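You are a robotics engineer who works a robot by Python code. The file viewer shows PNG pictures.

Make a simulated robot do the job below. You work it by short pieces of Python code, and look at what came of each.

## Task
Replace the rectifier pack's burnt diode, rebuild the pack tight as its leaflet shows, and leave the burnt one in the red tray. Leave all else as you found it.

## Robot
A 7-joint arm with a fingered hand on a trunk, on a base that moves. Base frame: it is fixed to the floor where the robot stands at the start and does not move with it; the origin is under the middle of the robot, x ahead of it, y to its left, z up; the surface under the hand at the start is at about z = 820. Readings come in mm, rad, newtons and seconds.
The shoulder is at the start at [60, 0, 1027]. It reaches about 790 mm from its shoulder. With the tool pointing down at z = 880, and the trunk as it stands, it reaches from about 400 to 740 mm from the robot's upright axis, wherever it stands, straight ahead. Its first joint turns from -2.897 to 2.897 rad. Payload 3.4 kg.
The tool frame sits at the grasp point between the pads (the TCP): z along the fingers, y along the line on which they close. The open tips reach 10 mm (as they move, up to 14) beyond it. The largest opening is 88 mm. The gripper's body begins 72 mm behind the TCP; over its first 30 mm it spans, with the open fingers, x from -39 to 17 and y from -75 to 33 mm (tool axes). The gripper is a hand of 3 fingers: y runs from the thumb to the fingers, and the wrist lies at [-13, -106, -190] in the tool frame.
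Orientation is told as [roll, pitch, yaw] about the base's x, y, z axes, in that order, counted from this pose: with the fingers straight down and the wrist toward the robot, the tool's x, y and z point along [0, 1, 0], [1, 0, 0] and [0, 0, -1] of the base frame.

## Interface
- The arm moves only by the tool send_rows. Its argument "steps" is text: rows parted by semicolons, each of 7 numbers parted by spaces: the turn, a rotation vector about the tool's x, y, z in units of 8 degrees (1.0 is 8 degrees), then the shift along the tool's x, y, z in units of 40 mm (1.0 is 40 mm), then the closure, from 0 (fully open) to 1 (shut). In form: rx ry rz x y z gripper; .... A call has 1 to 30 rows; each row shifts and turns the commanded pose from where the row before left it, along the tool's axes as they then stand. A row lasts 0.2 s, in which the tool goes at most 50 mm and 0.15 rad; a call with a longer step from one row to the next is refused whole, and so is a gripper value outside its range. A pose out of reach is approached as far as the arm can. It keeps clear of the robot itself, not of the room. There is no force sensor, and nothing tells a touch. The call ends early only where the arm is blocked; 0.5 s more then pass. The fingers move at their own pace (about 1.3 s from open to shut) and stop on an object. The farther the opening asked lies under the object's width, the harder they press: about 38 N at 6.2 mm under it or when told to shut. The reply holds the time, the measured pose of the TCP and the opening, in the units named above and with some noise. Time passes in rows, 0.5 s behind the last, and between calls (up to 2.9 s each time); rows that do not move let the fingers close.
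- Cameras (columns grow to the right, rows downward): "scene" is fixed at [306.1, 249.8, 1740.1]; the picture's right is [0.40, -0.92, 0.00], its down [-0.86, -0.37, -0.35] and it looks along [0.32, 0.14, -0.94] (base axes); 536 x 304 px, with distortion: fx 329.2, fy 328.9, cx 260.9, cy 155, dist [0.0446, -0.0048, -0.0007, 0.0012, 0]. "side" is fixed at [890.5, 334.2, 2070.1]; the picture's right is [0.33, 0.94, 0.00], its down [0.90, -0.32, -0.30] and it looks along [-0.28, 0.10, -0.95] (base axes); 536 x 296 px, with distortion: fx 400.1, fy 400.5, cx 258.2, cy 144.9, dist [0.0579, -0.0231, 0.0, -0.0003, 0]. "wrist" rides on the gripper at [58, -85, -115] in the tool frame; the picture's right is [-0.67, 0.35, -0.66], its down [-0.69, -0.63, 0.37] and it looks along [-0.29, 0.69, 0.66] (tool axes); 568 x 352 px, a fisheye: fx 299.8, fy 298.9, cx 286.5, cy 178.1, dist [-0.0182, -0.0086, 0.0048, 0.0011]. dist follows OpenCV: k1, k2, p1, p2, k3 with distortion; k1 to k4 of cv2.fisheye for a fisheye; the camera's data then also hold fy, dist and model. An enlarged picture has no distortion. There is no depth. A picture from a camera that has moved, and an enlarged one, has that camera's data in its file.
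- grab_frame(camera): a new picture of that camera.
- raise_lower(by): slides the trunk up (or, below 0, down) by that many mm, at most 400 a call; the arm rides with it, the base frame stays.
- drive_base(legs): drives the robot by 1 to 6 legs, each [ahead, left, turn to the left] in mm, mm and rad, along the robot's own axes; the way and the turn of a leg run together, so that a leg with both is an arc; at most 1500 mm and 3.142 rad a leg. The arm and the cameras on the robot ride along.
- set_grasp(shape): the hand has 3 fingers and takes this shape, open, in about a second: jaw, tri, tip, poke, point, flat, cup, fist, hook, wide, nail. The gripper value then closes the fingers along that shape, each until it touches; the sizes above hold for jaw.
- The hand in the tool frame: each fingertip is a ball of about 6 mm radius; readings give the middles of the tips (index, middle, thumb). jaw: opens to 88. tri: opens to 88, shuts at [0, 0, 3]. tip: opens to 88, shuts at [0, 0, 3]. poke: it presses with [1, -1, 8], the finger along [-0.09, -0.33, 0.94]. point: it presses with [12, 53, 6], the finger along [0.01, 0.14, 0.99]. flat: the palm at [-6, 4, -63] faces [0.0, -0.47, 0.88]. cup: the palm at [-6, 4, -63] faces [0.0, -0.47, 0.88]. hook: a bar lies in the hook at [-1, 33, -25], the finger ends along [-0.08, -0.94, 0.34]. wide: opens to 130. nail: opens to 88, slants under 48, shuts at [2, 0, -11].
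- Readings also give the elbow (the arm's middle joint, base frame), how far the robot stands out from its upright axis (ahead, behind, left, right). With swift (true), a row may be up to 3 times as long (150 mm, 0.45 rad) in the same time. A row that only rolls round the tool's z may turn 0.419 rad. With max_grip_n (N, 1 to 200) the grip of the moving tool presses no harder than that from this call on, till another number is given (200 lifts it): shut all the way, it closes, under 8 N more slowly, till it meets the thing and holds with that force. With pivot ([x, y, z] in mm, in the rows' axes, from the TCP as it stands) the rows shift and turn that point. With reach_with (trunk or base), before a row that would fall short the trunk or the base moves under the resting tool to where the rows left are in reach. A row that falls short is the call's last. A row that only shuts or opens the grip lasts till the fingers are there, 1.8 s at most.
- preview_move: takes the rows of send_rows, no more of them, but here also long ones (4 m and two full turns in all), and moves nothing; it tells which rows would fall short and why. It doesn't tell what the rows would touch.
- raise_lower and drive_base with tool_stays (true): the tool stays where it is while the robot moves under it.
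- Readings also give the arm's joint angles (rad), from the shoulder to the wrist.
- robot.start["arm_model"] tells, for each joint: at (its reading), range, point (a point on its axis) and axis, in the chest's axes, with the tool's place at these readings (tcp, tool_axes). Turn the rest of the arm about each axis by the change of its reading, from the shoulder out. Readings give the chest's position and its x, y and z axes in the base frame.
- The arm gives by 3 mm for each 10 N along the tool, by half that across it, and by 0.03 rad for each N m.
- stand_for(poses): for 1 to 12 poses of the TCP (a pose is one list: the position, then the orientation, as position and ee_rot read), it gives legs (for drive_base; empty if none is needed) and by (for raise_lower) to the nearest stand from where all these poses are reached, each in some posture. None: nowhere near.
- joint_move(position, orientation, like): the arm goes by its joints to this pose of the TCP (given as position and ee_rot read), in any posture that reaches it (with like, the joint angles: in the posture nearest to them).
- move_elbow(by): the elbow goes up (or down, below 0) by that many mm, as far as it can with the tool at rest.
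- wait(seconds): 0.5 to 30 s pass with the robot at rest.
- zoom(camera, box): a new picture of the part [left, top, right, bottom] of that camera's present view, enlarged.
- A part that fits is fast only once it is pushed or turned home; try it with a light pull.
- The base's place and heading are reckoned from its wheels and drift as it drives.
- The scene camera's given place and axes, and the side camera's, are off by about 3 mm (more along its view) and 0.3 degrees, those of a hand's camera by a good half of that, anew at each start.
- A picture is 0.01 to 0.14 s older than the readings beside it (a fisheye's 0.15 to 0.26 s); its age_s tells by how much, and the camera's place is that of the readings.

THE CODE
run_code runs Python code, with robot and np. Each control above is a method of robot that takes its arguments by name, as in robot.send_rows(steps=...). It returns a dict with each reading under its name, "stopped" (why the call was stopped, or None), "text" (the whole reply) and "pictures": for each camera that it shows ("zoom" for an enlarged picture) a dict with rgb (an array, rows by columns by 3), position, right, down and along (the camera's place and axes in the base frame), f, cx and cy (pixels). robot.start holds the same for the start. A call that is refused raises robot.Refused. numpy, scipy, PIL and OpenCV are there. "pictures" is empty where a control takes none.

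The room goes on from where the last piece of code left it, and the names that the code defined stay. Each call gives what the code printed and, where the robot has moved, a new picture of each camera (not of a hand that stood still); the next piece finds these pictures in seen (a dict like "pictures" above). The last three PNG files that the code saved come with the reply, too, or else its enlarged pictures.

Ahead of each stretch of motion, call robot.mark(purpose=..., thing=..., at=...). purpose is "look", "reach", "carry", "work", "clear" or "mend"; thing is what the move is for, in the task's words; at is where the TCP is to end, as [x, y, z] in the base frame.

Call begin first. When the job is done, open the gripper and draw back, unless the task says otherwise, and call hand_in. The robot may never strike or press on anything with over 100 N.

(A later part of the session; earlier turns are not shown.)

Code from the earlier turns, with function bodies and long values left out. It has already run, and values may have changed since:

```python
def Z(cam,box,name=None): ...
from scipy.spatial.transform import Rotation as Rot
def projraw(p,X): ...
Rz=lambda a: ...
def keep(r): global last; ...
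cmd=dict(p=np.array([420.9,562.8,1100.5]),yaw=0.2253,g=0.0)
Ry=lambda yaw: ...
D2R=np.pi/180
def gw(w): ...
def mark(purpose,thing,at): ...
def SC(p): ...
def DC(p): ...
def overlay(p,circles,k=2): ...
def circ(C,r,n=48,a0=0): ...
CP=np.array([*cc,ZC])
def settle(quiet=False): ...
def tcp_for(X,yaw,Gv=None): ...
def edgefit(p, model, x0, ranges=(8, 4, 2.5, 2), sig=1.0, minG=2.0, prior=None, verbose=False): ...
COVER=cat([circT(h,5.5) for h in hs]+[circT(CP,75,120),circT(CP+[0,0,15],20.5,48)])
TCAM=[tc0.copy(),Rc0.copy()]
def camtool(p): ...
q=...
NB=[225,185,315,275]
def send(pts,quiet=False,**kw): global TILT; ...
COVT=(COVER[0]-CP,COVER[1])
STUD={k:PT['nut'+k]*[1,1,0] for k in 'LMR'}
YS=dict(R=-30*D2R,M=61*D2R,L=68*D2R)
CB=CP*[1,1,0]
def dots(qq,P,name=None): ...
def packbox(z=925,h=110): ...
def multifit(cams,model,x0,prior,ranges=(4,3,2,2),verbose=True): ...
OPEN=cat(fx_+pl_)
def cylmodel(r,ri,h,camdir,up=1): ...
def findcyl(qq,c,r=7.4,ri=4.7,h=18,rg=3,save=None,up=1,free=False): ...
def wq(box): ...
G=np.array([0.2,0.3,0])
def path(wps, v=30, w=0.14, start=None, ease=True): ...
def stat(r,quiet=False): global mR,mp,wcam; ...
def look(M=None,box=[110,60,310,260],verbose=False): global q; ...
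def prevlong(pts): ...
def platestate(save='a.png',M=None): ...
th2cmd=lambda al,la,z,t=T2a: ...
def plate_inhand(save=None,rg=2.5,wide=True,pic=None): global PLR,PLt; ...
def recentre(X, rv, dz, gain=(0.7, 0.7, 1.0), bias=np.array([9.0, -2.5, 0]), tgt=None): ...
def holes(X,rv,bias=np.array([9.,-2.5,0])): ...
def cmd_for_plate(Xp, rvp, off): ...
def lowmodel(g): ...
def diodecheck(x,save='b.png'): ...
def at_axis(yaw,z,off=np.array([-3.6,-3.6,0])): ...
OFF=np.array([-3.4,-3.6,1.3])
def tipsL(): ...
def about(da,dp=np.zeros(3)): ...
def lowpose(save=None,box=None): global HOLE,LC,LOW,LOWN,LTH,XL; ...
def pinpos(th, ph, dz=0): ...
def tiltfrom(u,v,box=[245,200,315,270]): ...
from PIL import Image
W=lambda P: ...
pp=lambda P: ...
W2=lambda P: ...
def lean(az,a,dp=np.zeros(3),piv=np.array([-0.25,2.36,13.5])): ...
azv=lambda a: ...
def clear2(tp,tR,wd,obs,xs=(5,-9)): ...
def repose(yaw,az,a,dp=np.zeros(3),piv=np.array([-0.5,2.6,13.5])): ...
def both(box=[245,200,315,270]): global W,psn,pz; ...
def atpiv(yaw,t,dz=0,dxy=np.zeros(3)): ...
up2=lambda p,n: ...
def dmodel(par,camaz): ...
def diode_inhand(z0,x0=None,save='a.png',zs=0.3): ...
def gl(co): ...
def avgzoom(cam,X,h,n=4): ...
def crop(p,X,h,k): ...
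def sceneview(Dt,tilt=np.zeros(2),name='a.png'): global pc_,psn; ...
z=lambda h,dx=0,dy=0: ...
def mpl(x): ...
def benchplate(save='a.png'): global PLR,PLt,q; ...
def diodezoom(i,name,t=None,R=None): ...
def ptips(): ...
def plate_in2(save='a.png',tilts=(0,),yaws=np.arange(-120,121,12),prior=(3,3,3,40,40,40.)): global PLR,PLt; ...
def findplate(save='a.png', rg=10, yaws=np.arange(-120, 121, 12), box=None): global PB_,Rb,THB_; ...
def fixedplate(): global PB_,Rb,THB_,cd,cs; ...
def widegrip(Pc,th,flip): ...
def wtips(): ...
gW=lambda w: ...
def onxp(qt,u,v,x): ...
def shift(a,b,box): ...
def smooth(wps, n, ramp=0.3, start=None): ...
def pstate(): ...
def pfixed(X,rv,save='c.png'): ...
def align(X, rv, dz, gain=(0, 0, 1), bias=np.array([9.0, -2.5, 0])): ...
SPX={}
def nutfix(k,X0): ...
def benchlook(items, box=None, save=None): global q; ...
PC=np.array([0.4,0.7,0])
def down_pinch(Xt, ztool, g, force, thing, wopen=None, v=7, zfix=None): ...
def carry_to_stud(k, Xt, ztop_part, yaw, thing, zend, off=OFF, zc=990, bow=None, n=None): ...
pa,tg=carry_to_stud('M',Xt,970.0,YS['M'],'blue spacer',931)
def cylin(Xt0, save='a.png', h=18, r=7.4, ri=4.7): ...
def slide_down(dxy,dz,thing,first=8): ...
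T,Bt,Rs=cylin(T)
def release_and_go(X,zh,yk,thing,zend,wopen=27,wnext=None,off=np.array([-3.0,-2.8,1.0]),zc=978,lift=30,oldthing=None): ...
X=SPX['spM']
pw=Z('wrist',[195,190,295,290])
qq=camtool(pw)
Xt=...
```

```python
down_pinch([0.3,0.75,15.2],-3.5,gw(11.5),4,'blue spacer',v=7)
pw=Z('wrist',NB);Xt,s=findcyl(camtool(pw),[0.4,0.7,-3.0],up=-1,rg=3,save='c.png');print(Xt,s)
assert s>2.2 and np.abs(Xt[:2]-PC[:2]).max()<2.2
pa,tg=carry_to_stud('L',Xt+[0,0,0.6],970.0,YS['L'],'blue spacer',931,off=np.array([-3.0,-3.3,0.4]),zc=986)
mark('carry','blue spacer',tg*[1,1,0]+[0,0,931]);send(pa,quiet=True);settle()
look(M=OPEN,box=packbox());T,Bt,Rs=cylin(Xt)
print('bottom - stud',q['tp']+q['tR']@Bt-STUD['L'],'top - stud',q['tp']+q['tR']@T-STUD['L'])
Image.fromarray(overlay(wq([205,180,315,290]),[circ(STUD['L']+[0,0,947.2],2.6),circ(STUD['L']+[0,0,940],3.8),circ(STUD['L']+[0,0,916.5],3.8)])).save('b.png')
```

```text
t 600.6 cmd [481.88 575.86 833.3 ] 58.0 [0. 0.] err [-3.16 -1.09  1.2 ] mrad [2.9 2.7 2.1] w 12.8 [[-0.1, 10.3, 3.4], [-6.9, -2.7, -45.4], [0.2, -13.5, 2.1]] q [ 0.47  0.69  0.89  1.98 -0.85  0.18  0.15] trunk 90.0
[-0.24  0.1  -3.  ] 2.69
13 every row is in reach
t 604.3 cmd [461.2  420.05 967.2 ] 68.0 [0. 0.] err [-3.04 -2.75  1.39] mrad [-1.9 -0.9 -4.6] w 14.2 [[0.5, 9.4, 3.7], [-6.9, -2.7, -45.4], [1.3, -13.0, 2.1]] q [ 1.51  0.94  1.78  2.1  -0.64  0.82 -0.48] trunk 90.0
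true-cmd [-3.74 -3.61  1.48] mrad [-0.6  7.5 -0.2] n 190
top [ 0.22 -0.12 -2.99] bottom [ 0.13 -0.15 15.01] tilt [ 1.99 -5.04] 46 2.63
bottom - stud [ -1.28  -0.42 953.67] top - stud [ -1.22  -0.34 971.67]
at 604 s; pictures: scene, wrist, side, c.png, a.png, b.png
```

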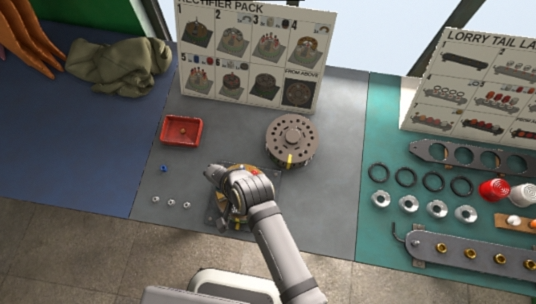

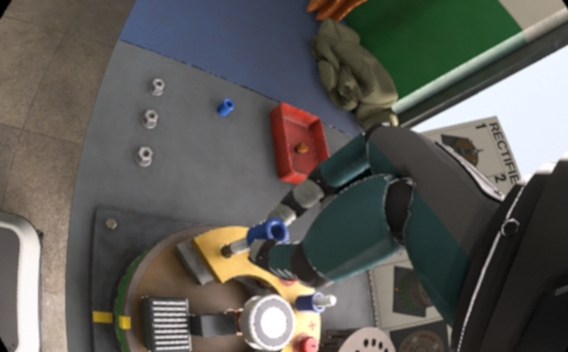

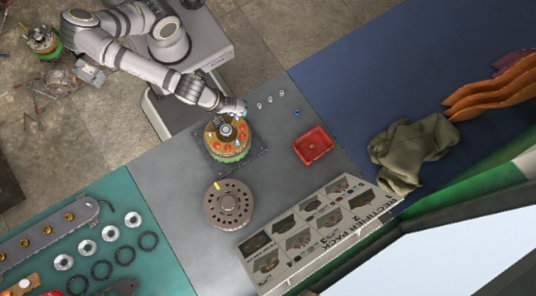

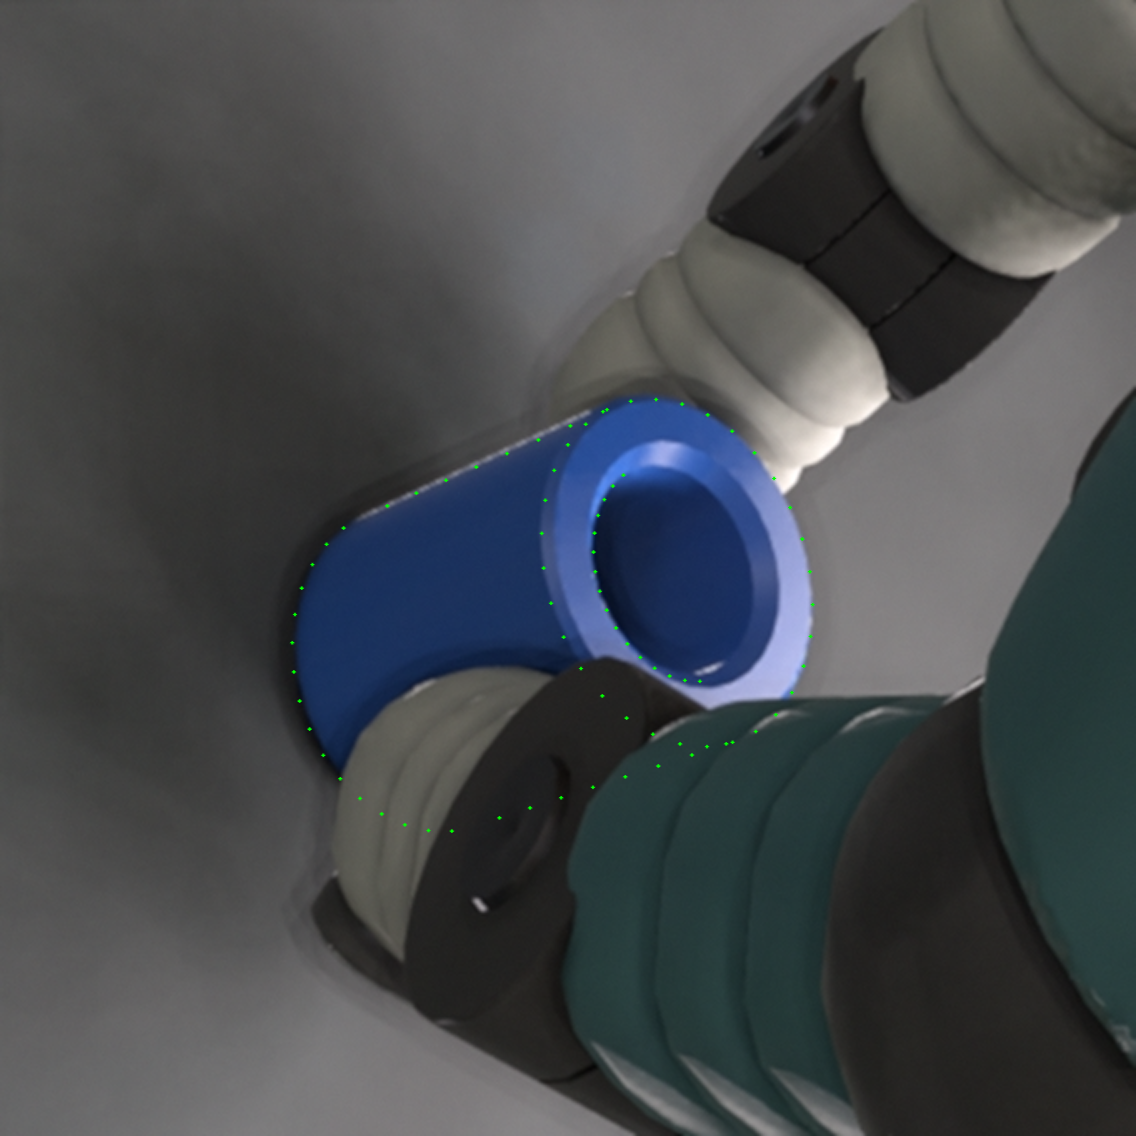

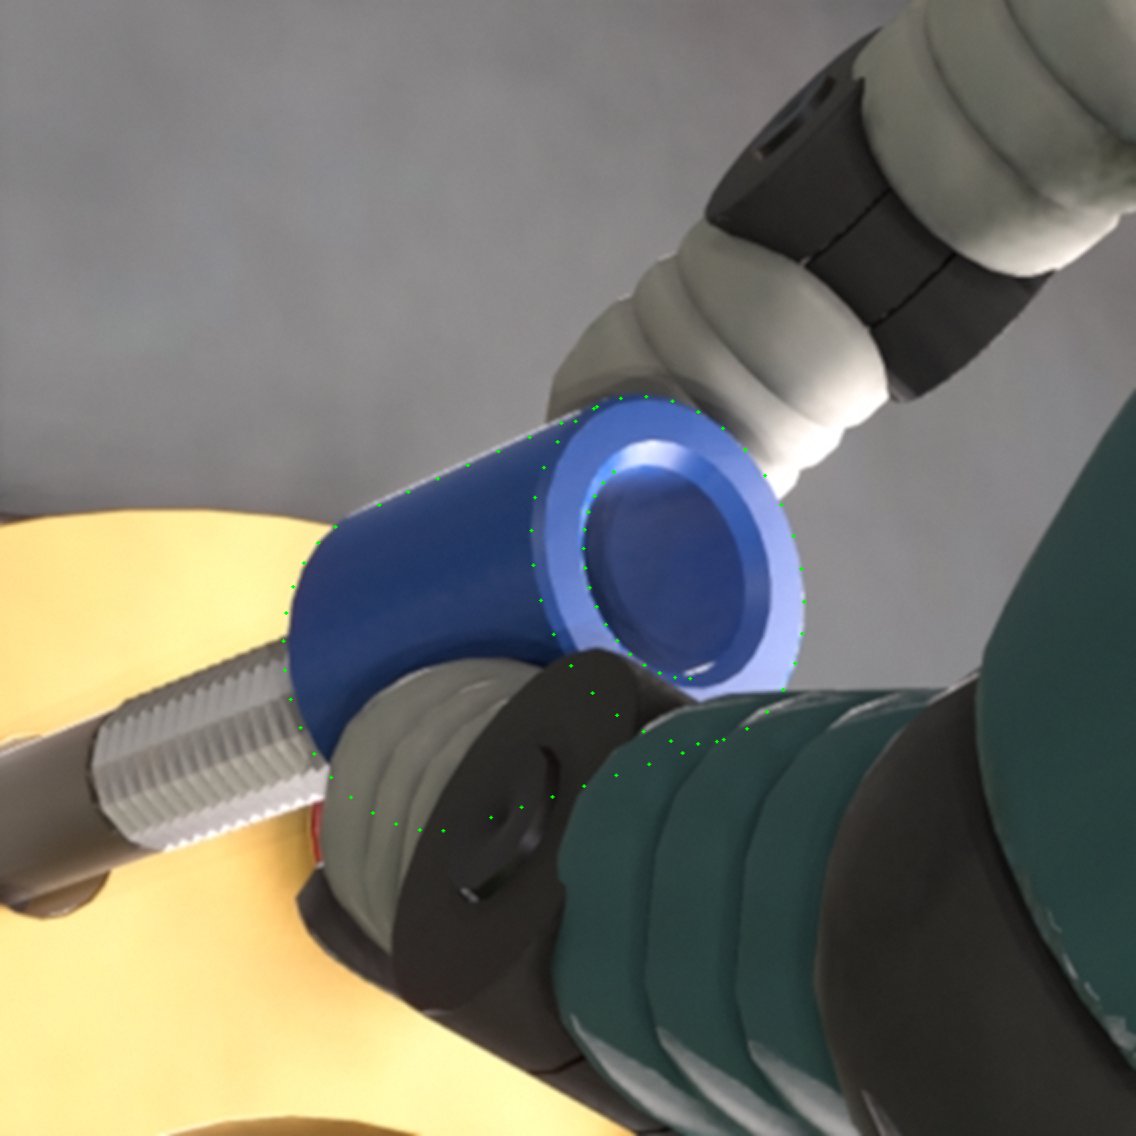

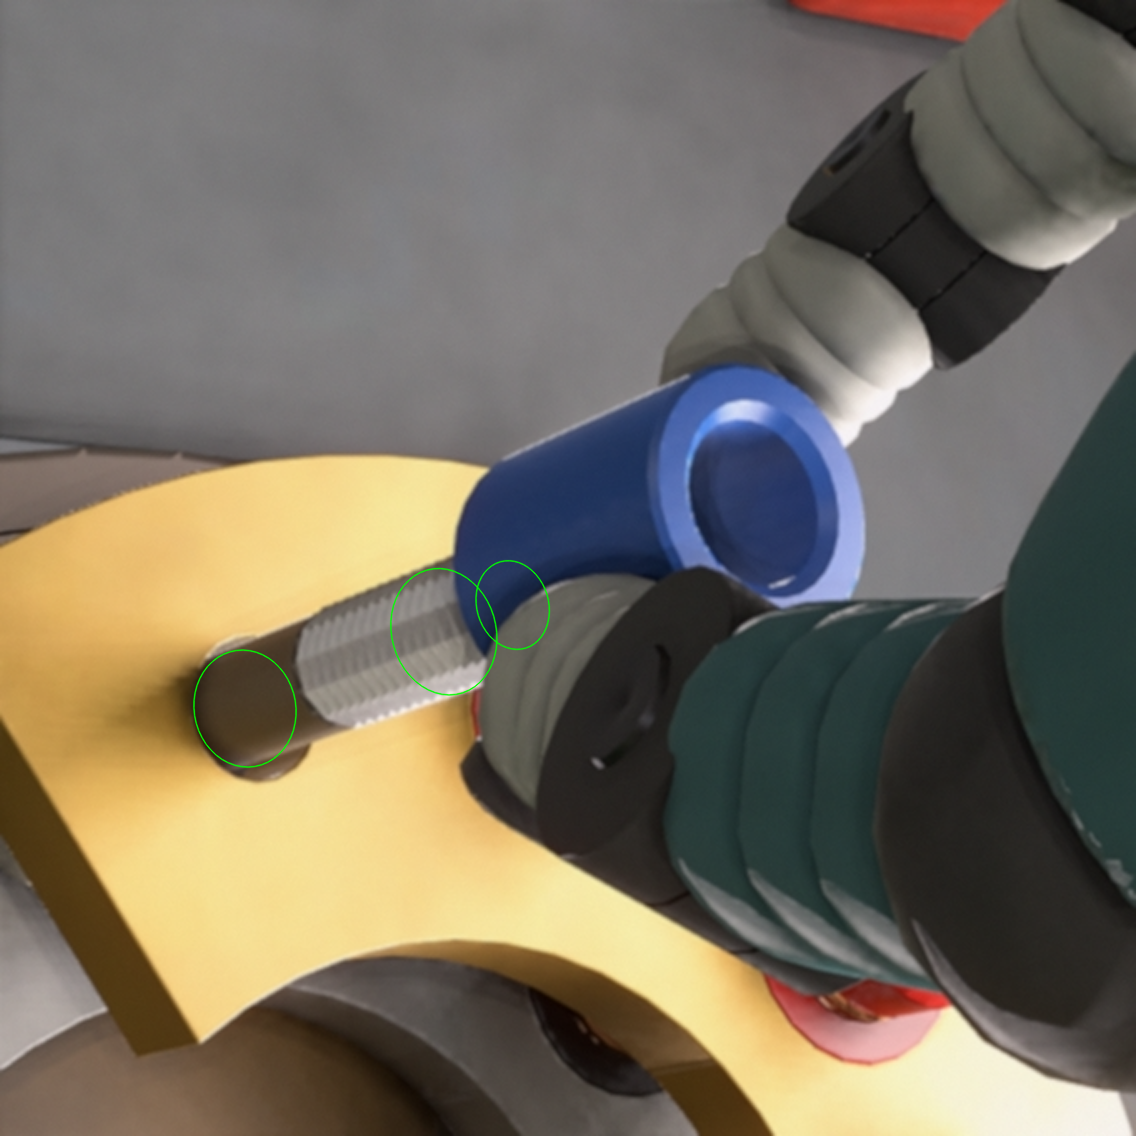

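```python
slide_down([1.0,0.3],36.8,'blue spacer',first=11)
look(M=OPEN,box=packbox());T,Bt,Rs=cylin(T)
print('bottom - stud',q['tp']+q['tR']@Bt-STUD['L'],'top - stud',q['tp']+q['tR']@T-STUD['L'])
```

```text
t 607.3 cmd [462.2  420.35 930.4 ] 68.0 [0. 0.] err [-3.2  -3.04  1.2 ] mrad [ 0.1 -0.9 -3.8] w 12.8 [[-0.3, 9.7, 3.5], [-6.5, -2.9, -47.1], [-0.2, -13.3, 1.8]] q [ 1.48  0.95  1.67  2.15 -0.69  0.72 -0.49] trunk 90.0
true-cmd [-4.08 -3.42  1.83] mrad [-1.8  3.5 -4.1] n 156
top [-0.02  0.1  -2.94] bottom [-0.47  0.32 15.05] tilt [-12.37 -25.29] 39 2.19
bottom - stud [  0.17   0.27 917.18] top - stud [ -0.27   0.27 935.17]
at 607 s; pictures: scene, wrist, side, a.png
```

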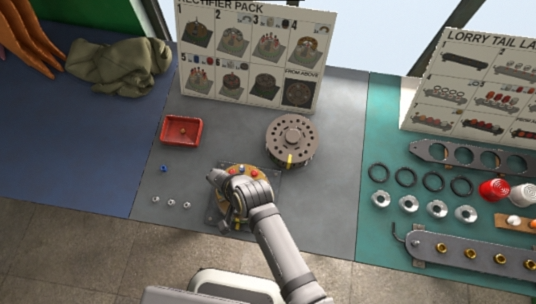

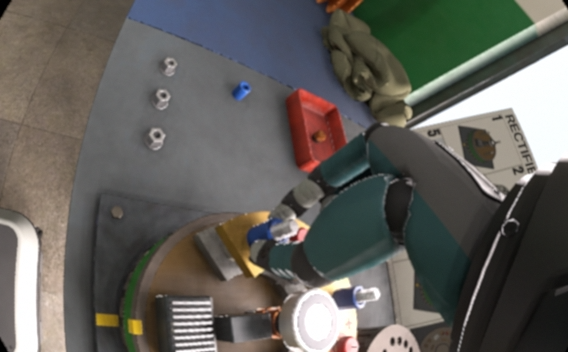

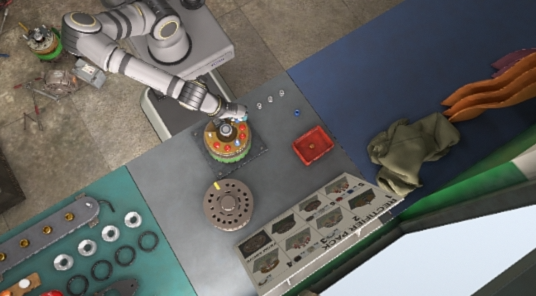

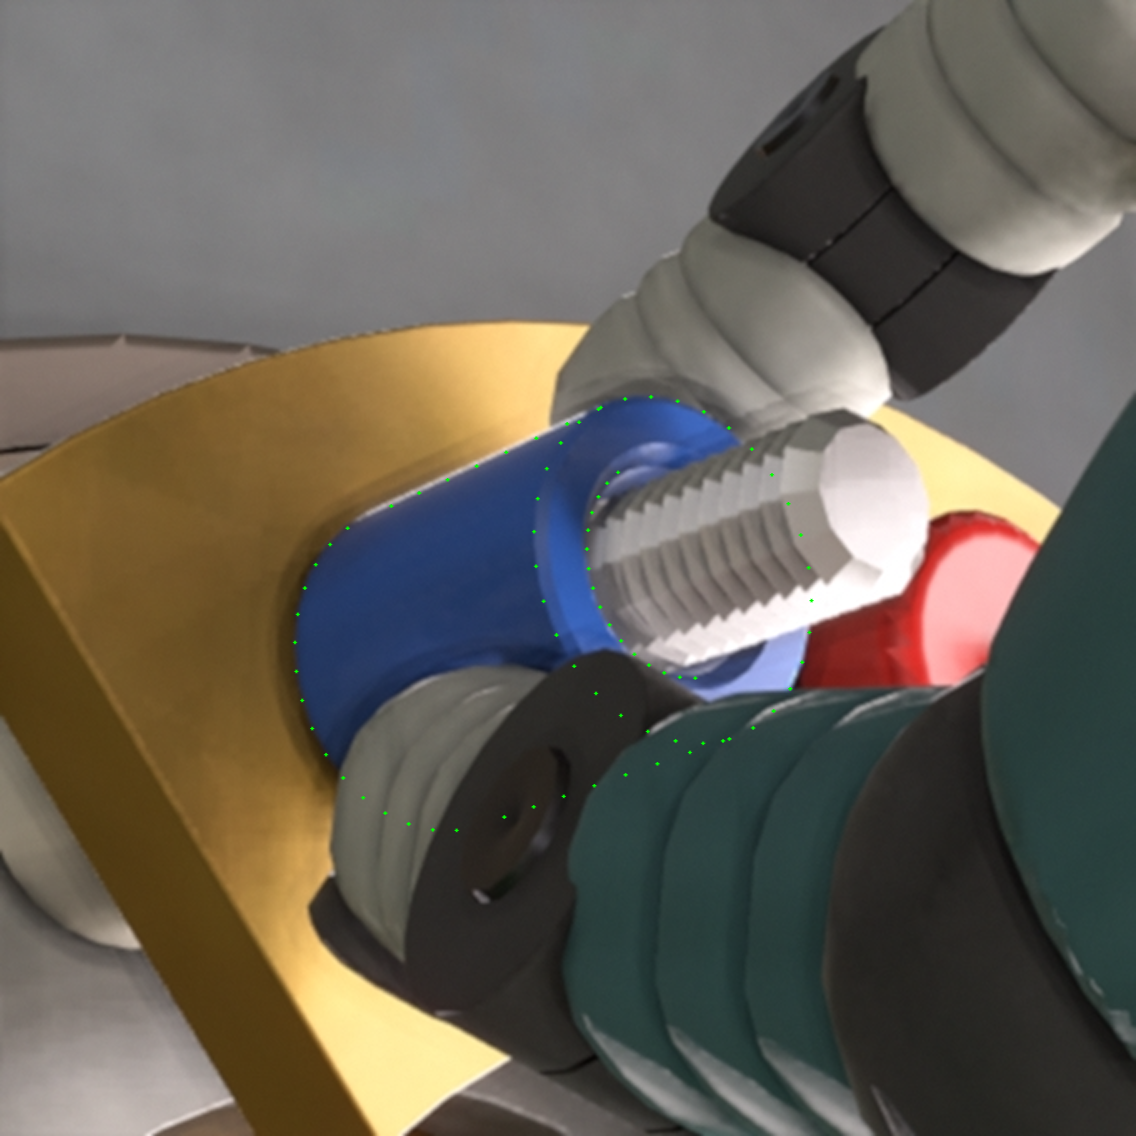

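```python
release_and_go(SPX['spL'],853,35*D2R,'blue spacer',833,zc=974)
pw=Z('wrist',[195,190,295,290]);qq=camtool(pw)
for dz in (0,1,2):
    zt=cmd['p'][2]+dz-838.3
    Xt,s=findcyl(qq,[0,0,zt],up=-1,rg=4,save='a.png');print(dz,Xt,s)
pa_,tg_=carry_to_stud('R',[0.4,0.5,-2.8],970.0,YS['R'],'blue spacer',931,bow=[25,0,0])
```

```text
13 every row is in reach
t 612.5 cmd [470.34 620.04 852.  ] 35.0 [0. 0.] err [-3.44 -2.5   0.79] mrad [-1.1  0.3  2.9] w 27.6 [[-0.5, 19.7, 2.4], [-6.7, -3.2, -39.7], [0.1, -19.9, 2.0]] q [-0.06  0.49  0.51  1.96 -1.28  0.28  1.23] trunk 90.0
0 [ 1.06 -0.24 13.7 ] 3.23
1 [ 0.66  0.42 14.7 ] 3.42
2 [-0.04  1.61 15.7 ] 3.57
17 every row is in reach
at 613 s; pictures: scene, wrist, side, a.png
```

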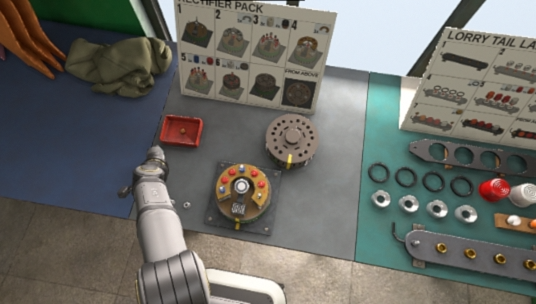

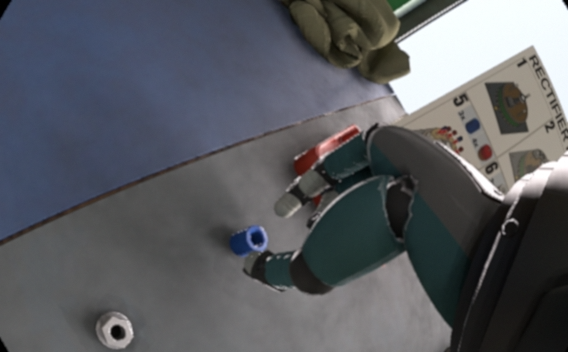

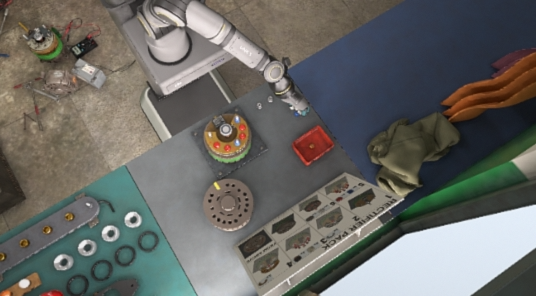

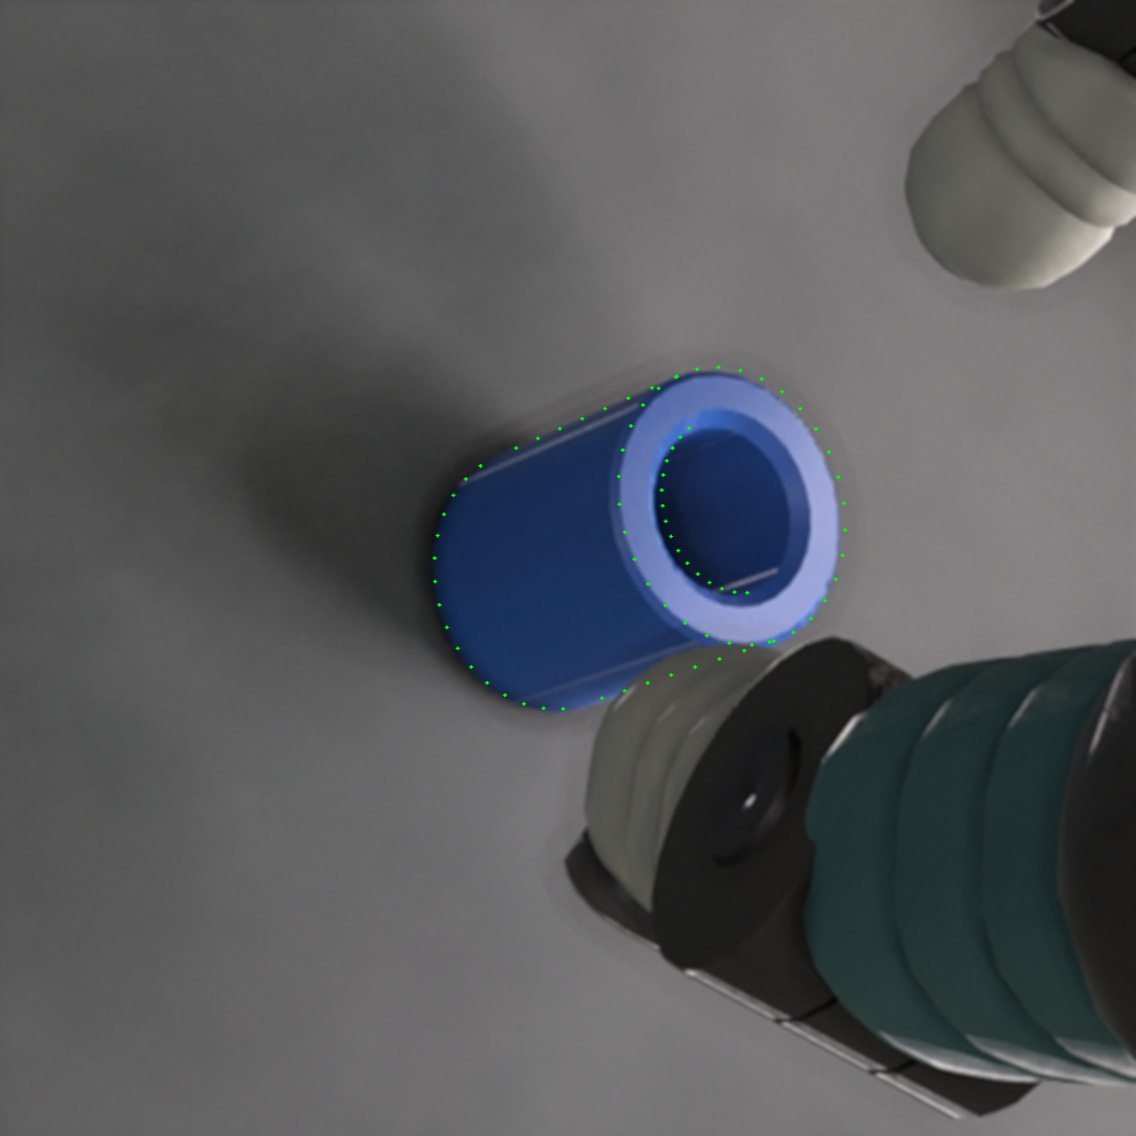

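```python
down_pinch([0.5,0.7,15.2],-3.5,gw(11.5),4,'blue spacer',v=7)
pw=Z('wrist',NB);Xt,s=findcyl(camtool(pw),[0.4,0.7,-3.0],up=-1,rg=3,save='c.png');print(Xt,s)
assert s>2.2 and np.abs(Xt[:2]-PC[:2]).max()<2.2
pa,tg=carry_to_stud('R',Xt+[0,0,0.3],970.0,YS['R'],'blue spacer',931,off=np.array([-3.2,-2.6,0.6]),zc=988,bow=[15,0,0])
mark('carry','blue spacer',tg*[1,1,0]+[0,0,931]);send(pa,quiet=True);settle()
look(M=OPEN,box=packbox());T,Bt,Rs=cylin(Xt)
print('bottom - stud',q['tp']+q['tR']@Bt-STUD['R'],'top - stud',q['tp']+q['tR']@T-STUD['R'])
Image.fromarray(overlay(wq([205,180,315,290]),[circ(STUD['R']+[0,0,947.2],2.6),circ(STUD['R']+[0,0,940],3.8),circ(STUD['R']+[0,0,916.5],3.8)])).save('b.png')
```

```text
t 616.1 cmd [470.28 620.12 833.3 ] 35.0 [0. 0.] err [-3.95 -2.42 -0.26] mrad [-1.9  0.9  2.4] w 10.8 [[-0.4, 10.8, 2.8], [-7.4, -2.8, -44.0], [0.5, -11.6, 3.3]] q [-0.14  0.52  0.42  1.96 -1.44  0.24  1.41] trunk 90.0
[-0.59  0.85 -3.  ] 2.36
17 every row is in reach
t 620.4 cmd [482.62 327.56 966.7 ] -30.0 [0. 0.] err [-2.48 -3.31 -1.44] mrad [-2.8 -3.4 -2.8] w 9.1 [[-0.4, 10.9, 3.5], [-7.0, -2.5, -41.4], [-0.7, -12.7, 3.6]] q [ 0.33 -0.14  0.36  2.26 -0.68  0.65  1.26] trunk 90.0
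true-cmd [-3.1  -1.74  1.04] mrad [-3.6 12.5  1. ] n 312
top [-1.37  1.76 -1.7 ] bottom [-1.7   1.75 16.29] tilt [  0.5  -18.71] 57 2.59
bottom - stud [  0.12  -0.62 951.45] top - stud [  0.52  -0.26 969.44]
at 620 s; pictures: scene, wrist, side, c.png, a.png, b.png
```

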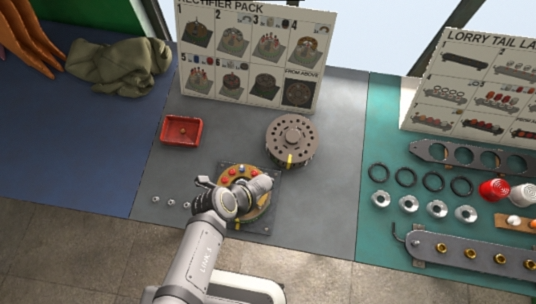

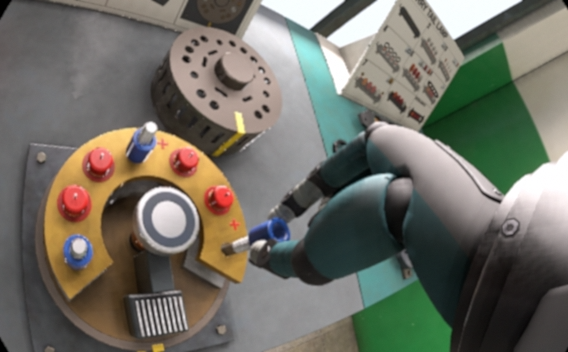

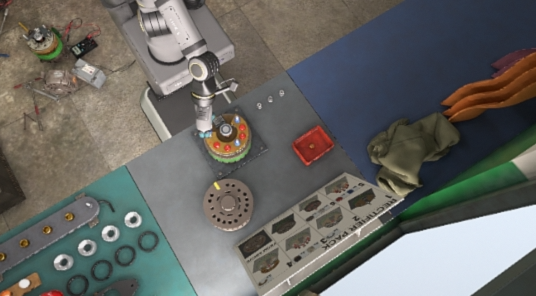

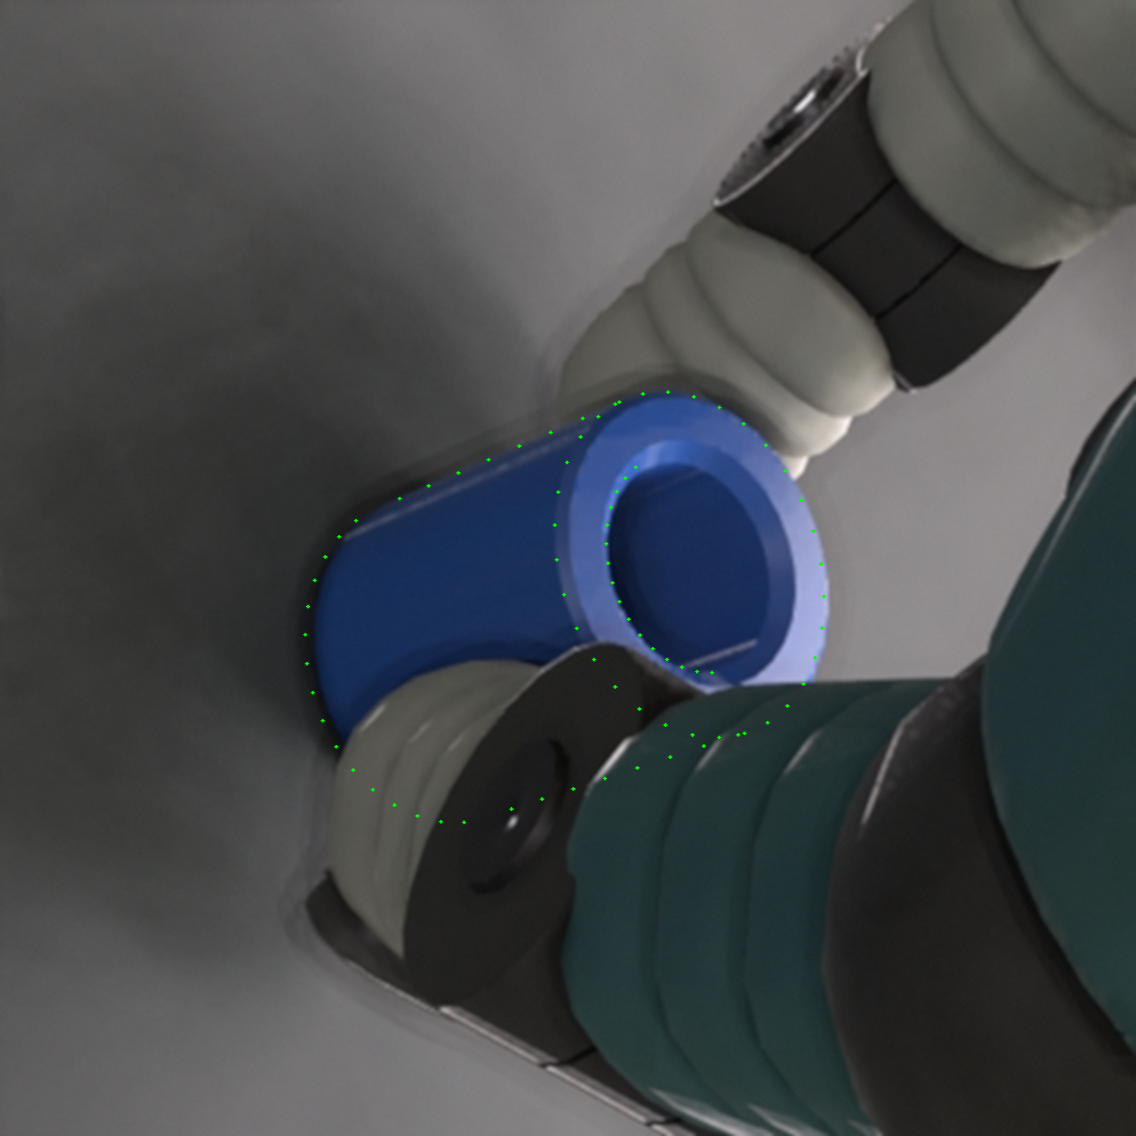

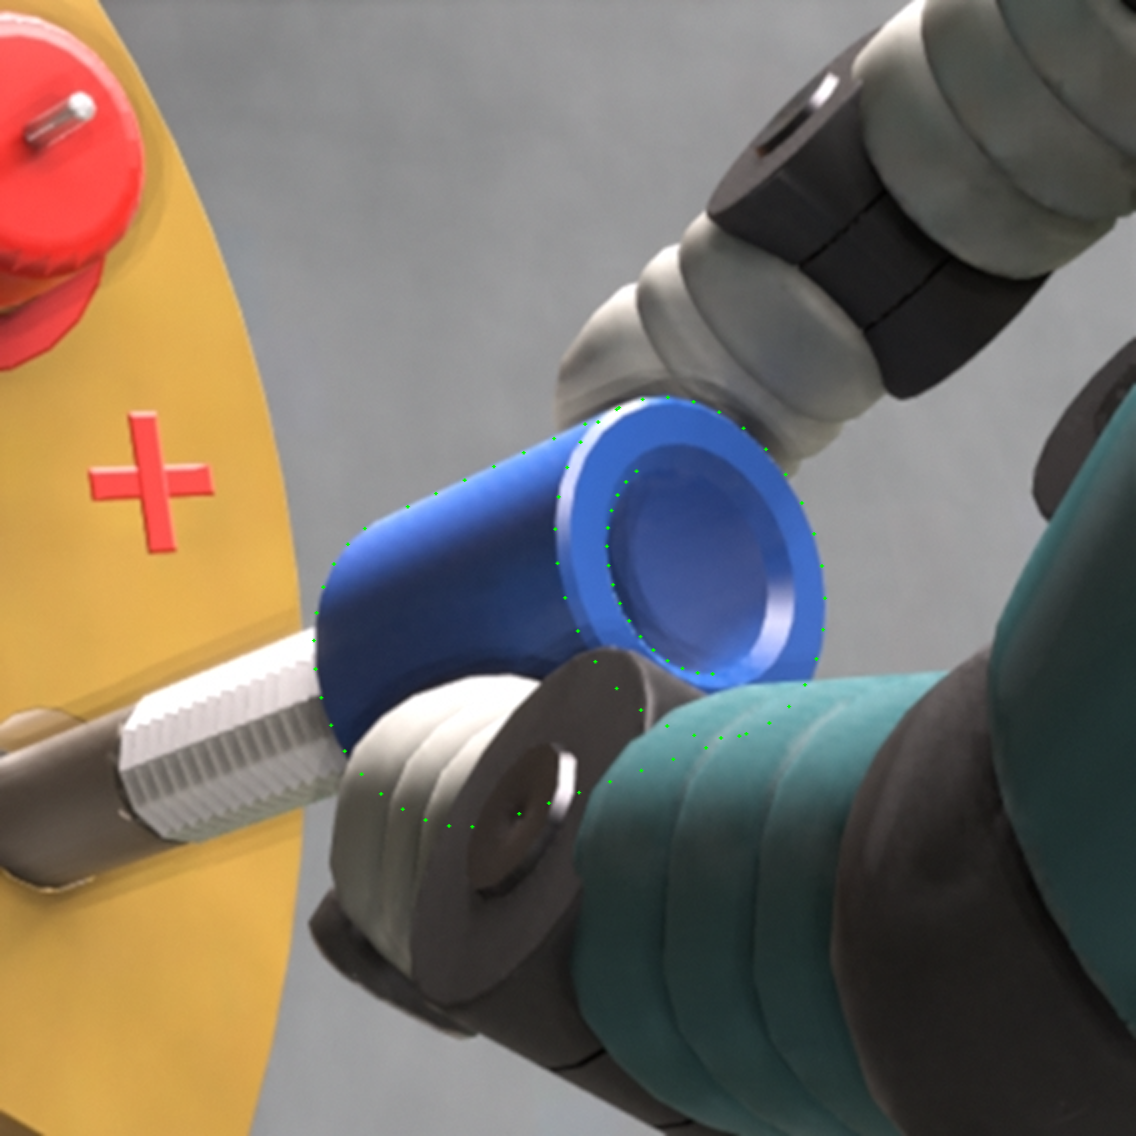

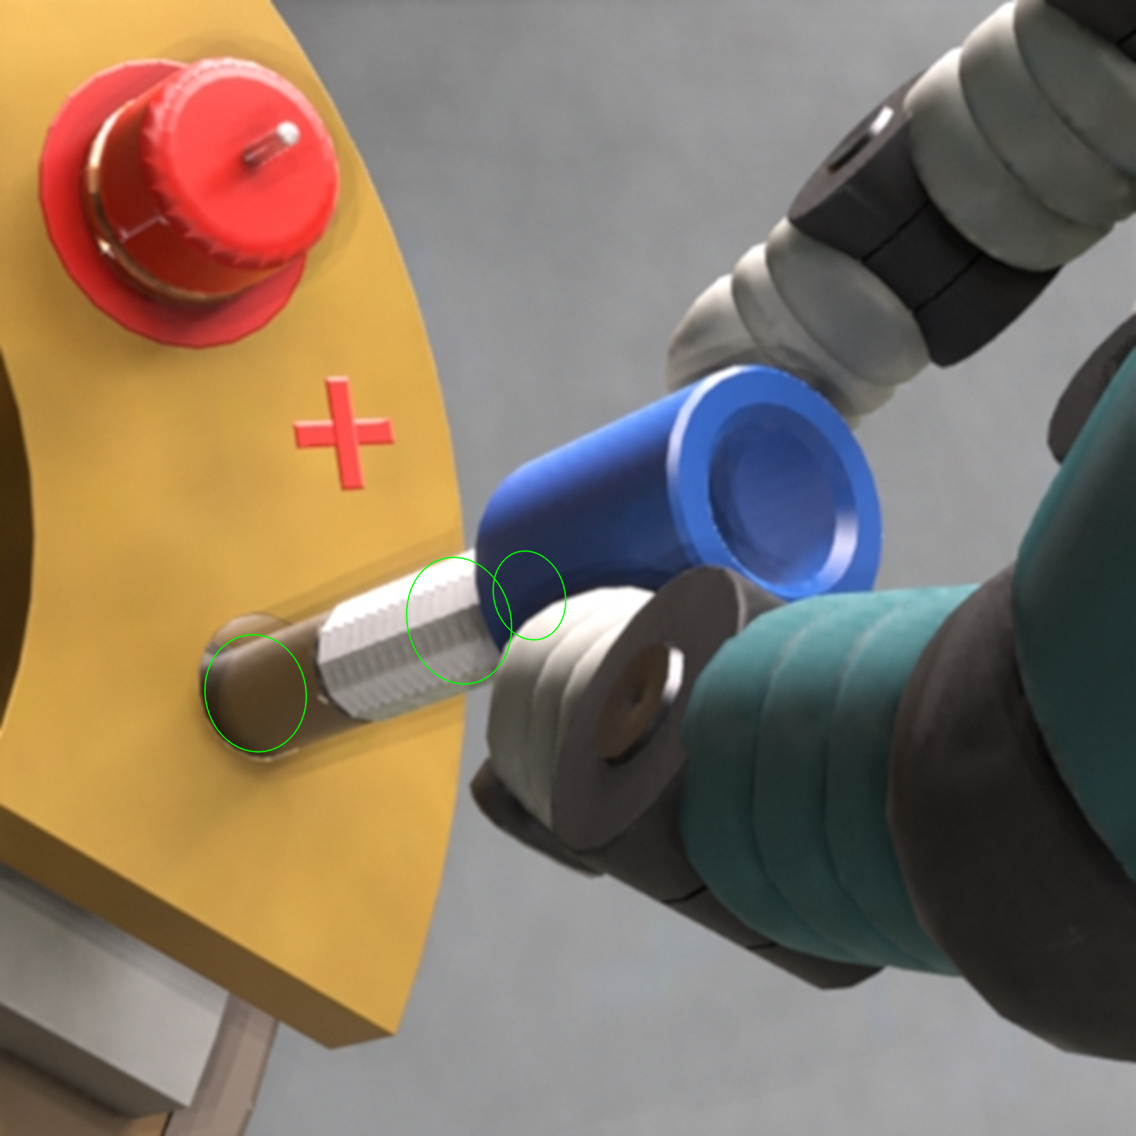

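```python
slide_down([0.1,0.2],35.2,'blue spacer',first=9)
look(M=OPEN,box=packbox());T,Bt,Rs=cylin(T)
print('bottom - stud',q['tp']+q['tR']@Bt-STUD['R'],'top - stud',q['tp']+q['tR']@T-STUD['R'])
XCV=np.array([685.2,310.0,875.])
cs=SC(avgzoom('scene',XCV,30));cd=DC(avgzoom('side',XCV,34))
print(COVER[0].shape,COVT[0].shape,COVER[0].min(0)-CP,COVER[0].max(0)-CP,COVT[0].min(0),COVT[0].max(0))
def mcov(x):
    R=Rz(x[3]/1000);mm=((COVER[0]-CP)@R.T+x[:3],COVER[1]@R.T);return [mm,mm]
xc=multifit([cs,cd],mcov,np.r_[XCV,30.],np.array([3,3,2,30.]),ranges=(5,3,2,2))
dots(cs,mcov(xc)[0][0],'b.png');dots(cd,mcov(xc)[0][0],'c.png');
```

```text
t 623.2 cmd [482.72 327.76 931.5 ] -30.0 [0. 0.] err [-2.32 -2.09  2.5 ] mrad [-2.  -3.7 -2.4] w 10.0 [[-0.4, 10.9, 3.5], [-7.3, -3.4, -40.8], [-0.2, -12.6, 2.0]] q [ 0.35 -0.07  0.39  2.31 -0.83  0.58  1.44] trunk 90.0
true-cmd [-3.63 -1.04  2.77] mrad [-4.6 11.6  2.6] n 257
top [-2.02  2.41 -2.72] bottom [-2.65  2.66 15.27] tilt [-14.25 -34.55] 54 2.27
bottom - stud [  0.04  -1.   919.01] top - stud [  0.34  -0.25 936.99]
(480, 3) (480, 3) [-74.97 -74.97  -0.01] [74.97 74.97 15.  ] [-74.97 -74.97  -0.01] [74.97 74.97 15.  ]
multifit [683.43 310.2  875.58  30.08] [(470, 480), (469, 480)] med 0.25
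at 623 s; pictures: scene, wrist, side, a.png, b.png, c.png
```

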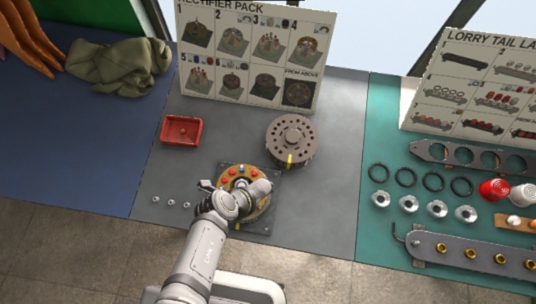

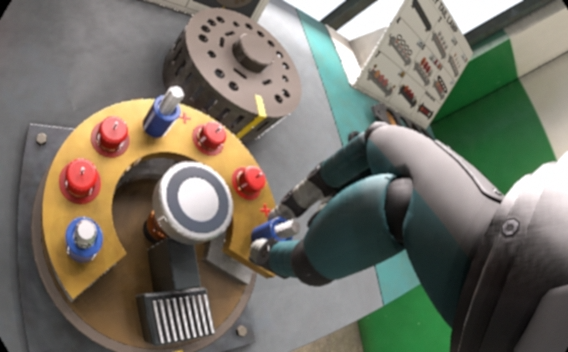

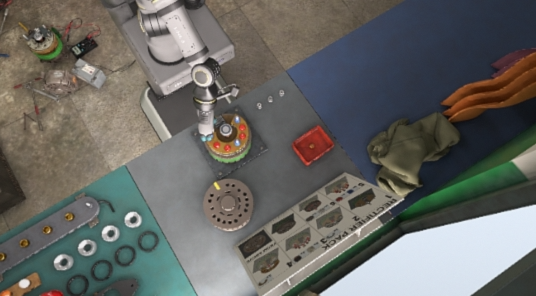

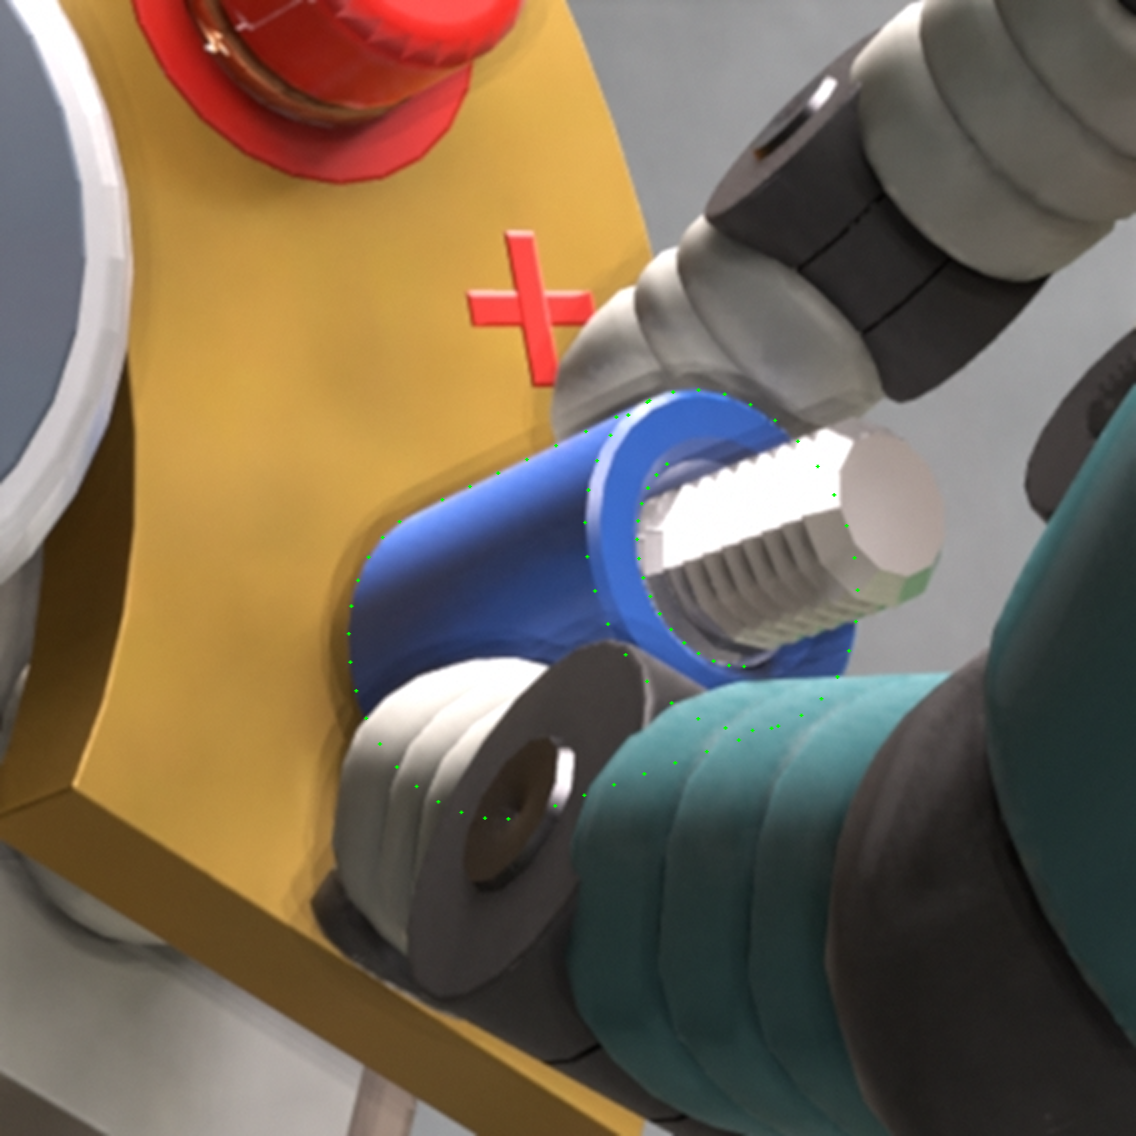

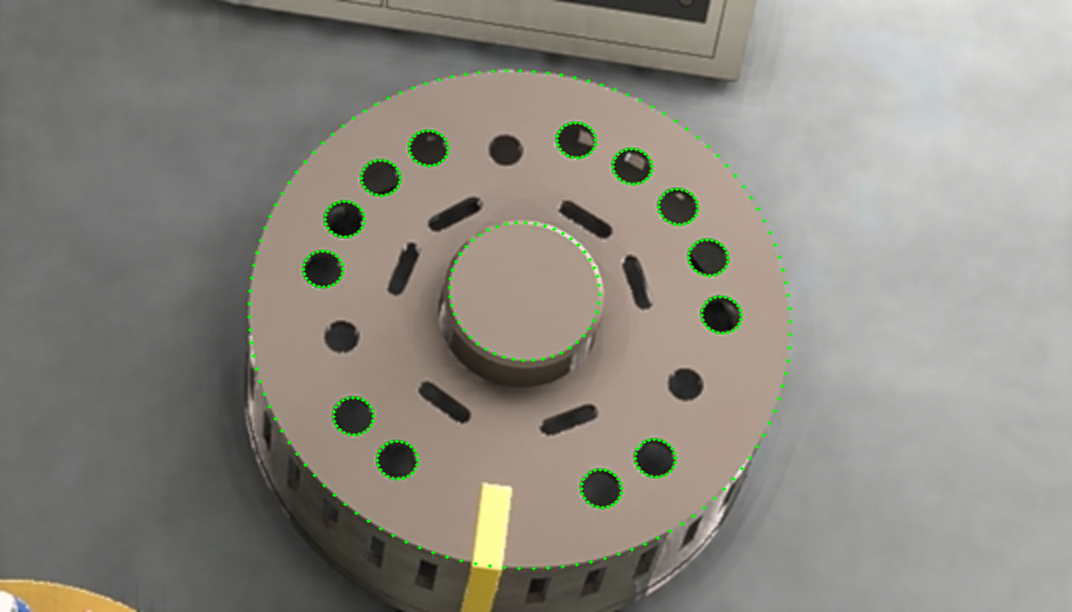

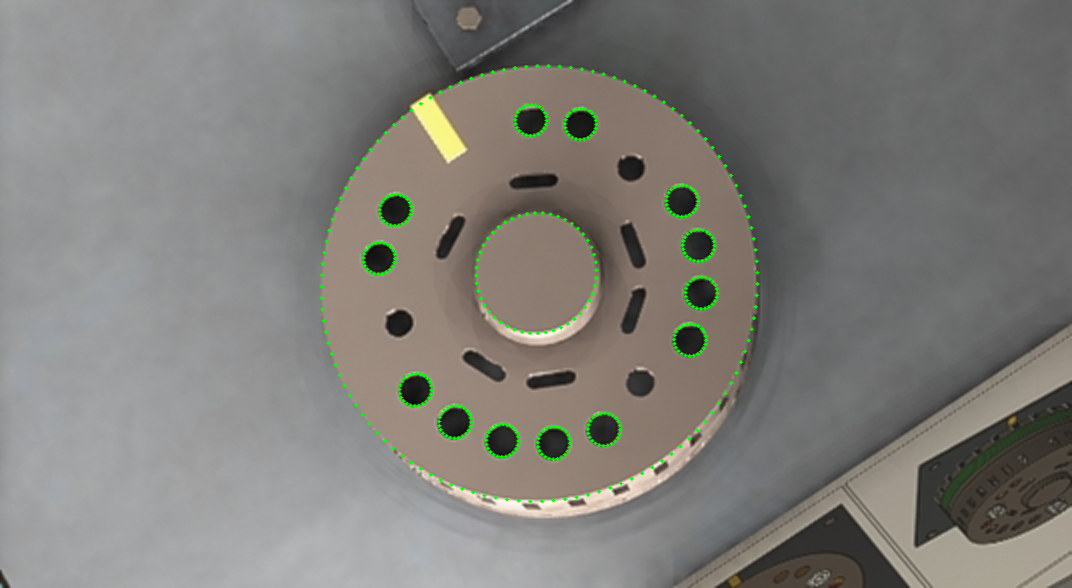

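```python
XCV=xc[:3].copy()
yk=-7*D2R
Xk=XCV+Ry(yk)@(G-np.array([-2.0,0.4,0]))   # so that the knob's centre lies at tool (-2, 0.4)
release_and_go(Xk,912,yk,'cover',887,off=np.array([-2.6,-3.0,0.8]),zc=974,wnext=45,oldthing='blue spacer')
r=keep(robot.set_grasp(shape='jaw'));cmd['g']=0.;stat(r)
R30=Rz(xc[3]/1000);COVP=((COVER[0]-CP)@R30.T+XCV,COVER[1]@R30.T)
w=robot.grab_frame(camera='wrist')['pictures']['wrist'];u,v=projraw(w,XCV);print(u,v)
BX=[int(np.clip(u,130,438)-130),int(np.clip(v,130,222)-130),int(np.clip(u,130,438)+130),int(np.clip(v,130,222)+130)]
look(M=COVP,box=BX);print('cover top centre in tool',q['tR'].T@(XCV-q['tp']));dots(q,COVP[0],'a.png')
Image.fromarray(avgzoom('side',CB+[0,0,915],24)['rgb']).save('b.png')
```

```text
11 every row is in reach
t 627.7 cmd [685.88 315.23 911.2 ] -7.0 [0. 0.] err [-2.59 -0.7   0.58] mrad [ 0.6 -0.9 -0.9] w 43.2 [[0.0, 27.6, 3.5], [-6.2, -2.8, -40.1], [-1.3, -28.9, 2.3]] q [ 0.47  0.65  0.41  1.46 -0.69  0.51  0.64] trunk 90.0
t 628.6 cmd [685.88 315.23 911.2 ] -7.0 [0. 0.] err [-2.61 -0.7   0.67] mrad [ 0.8 -1.  -1.1] w 80.2 [[4.9, 48.7, 2.5], [-9.4, 46.5, 4.2], [0.1, -49.8, 1.3]] q [ 0.47  0.65  0.41  1.46 -0.69  0.51  0.64] trunk 90.0
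240.4185469405943 250.2776499661186
true-cmd [-3.91 -0.66  1.32] mrad [ 0.1  1.9 -0.7] n 399
cover top centre in tool [-4.16  2.06 36.94]
at 629 s; pictures: scene, wrist, side, a.png, b.png
```

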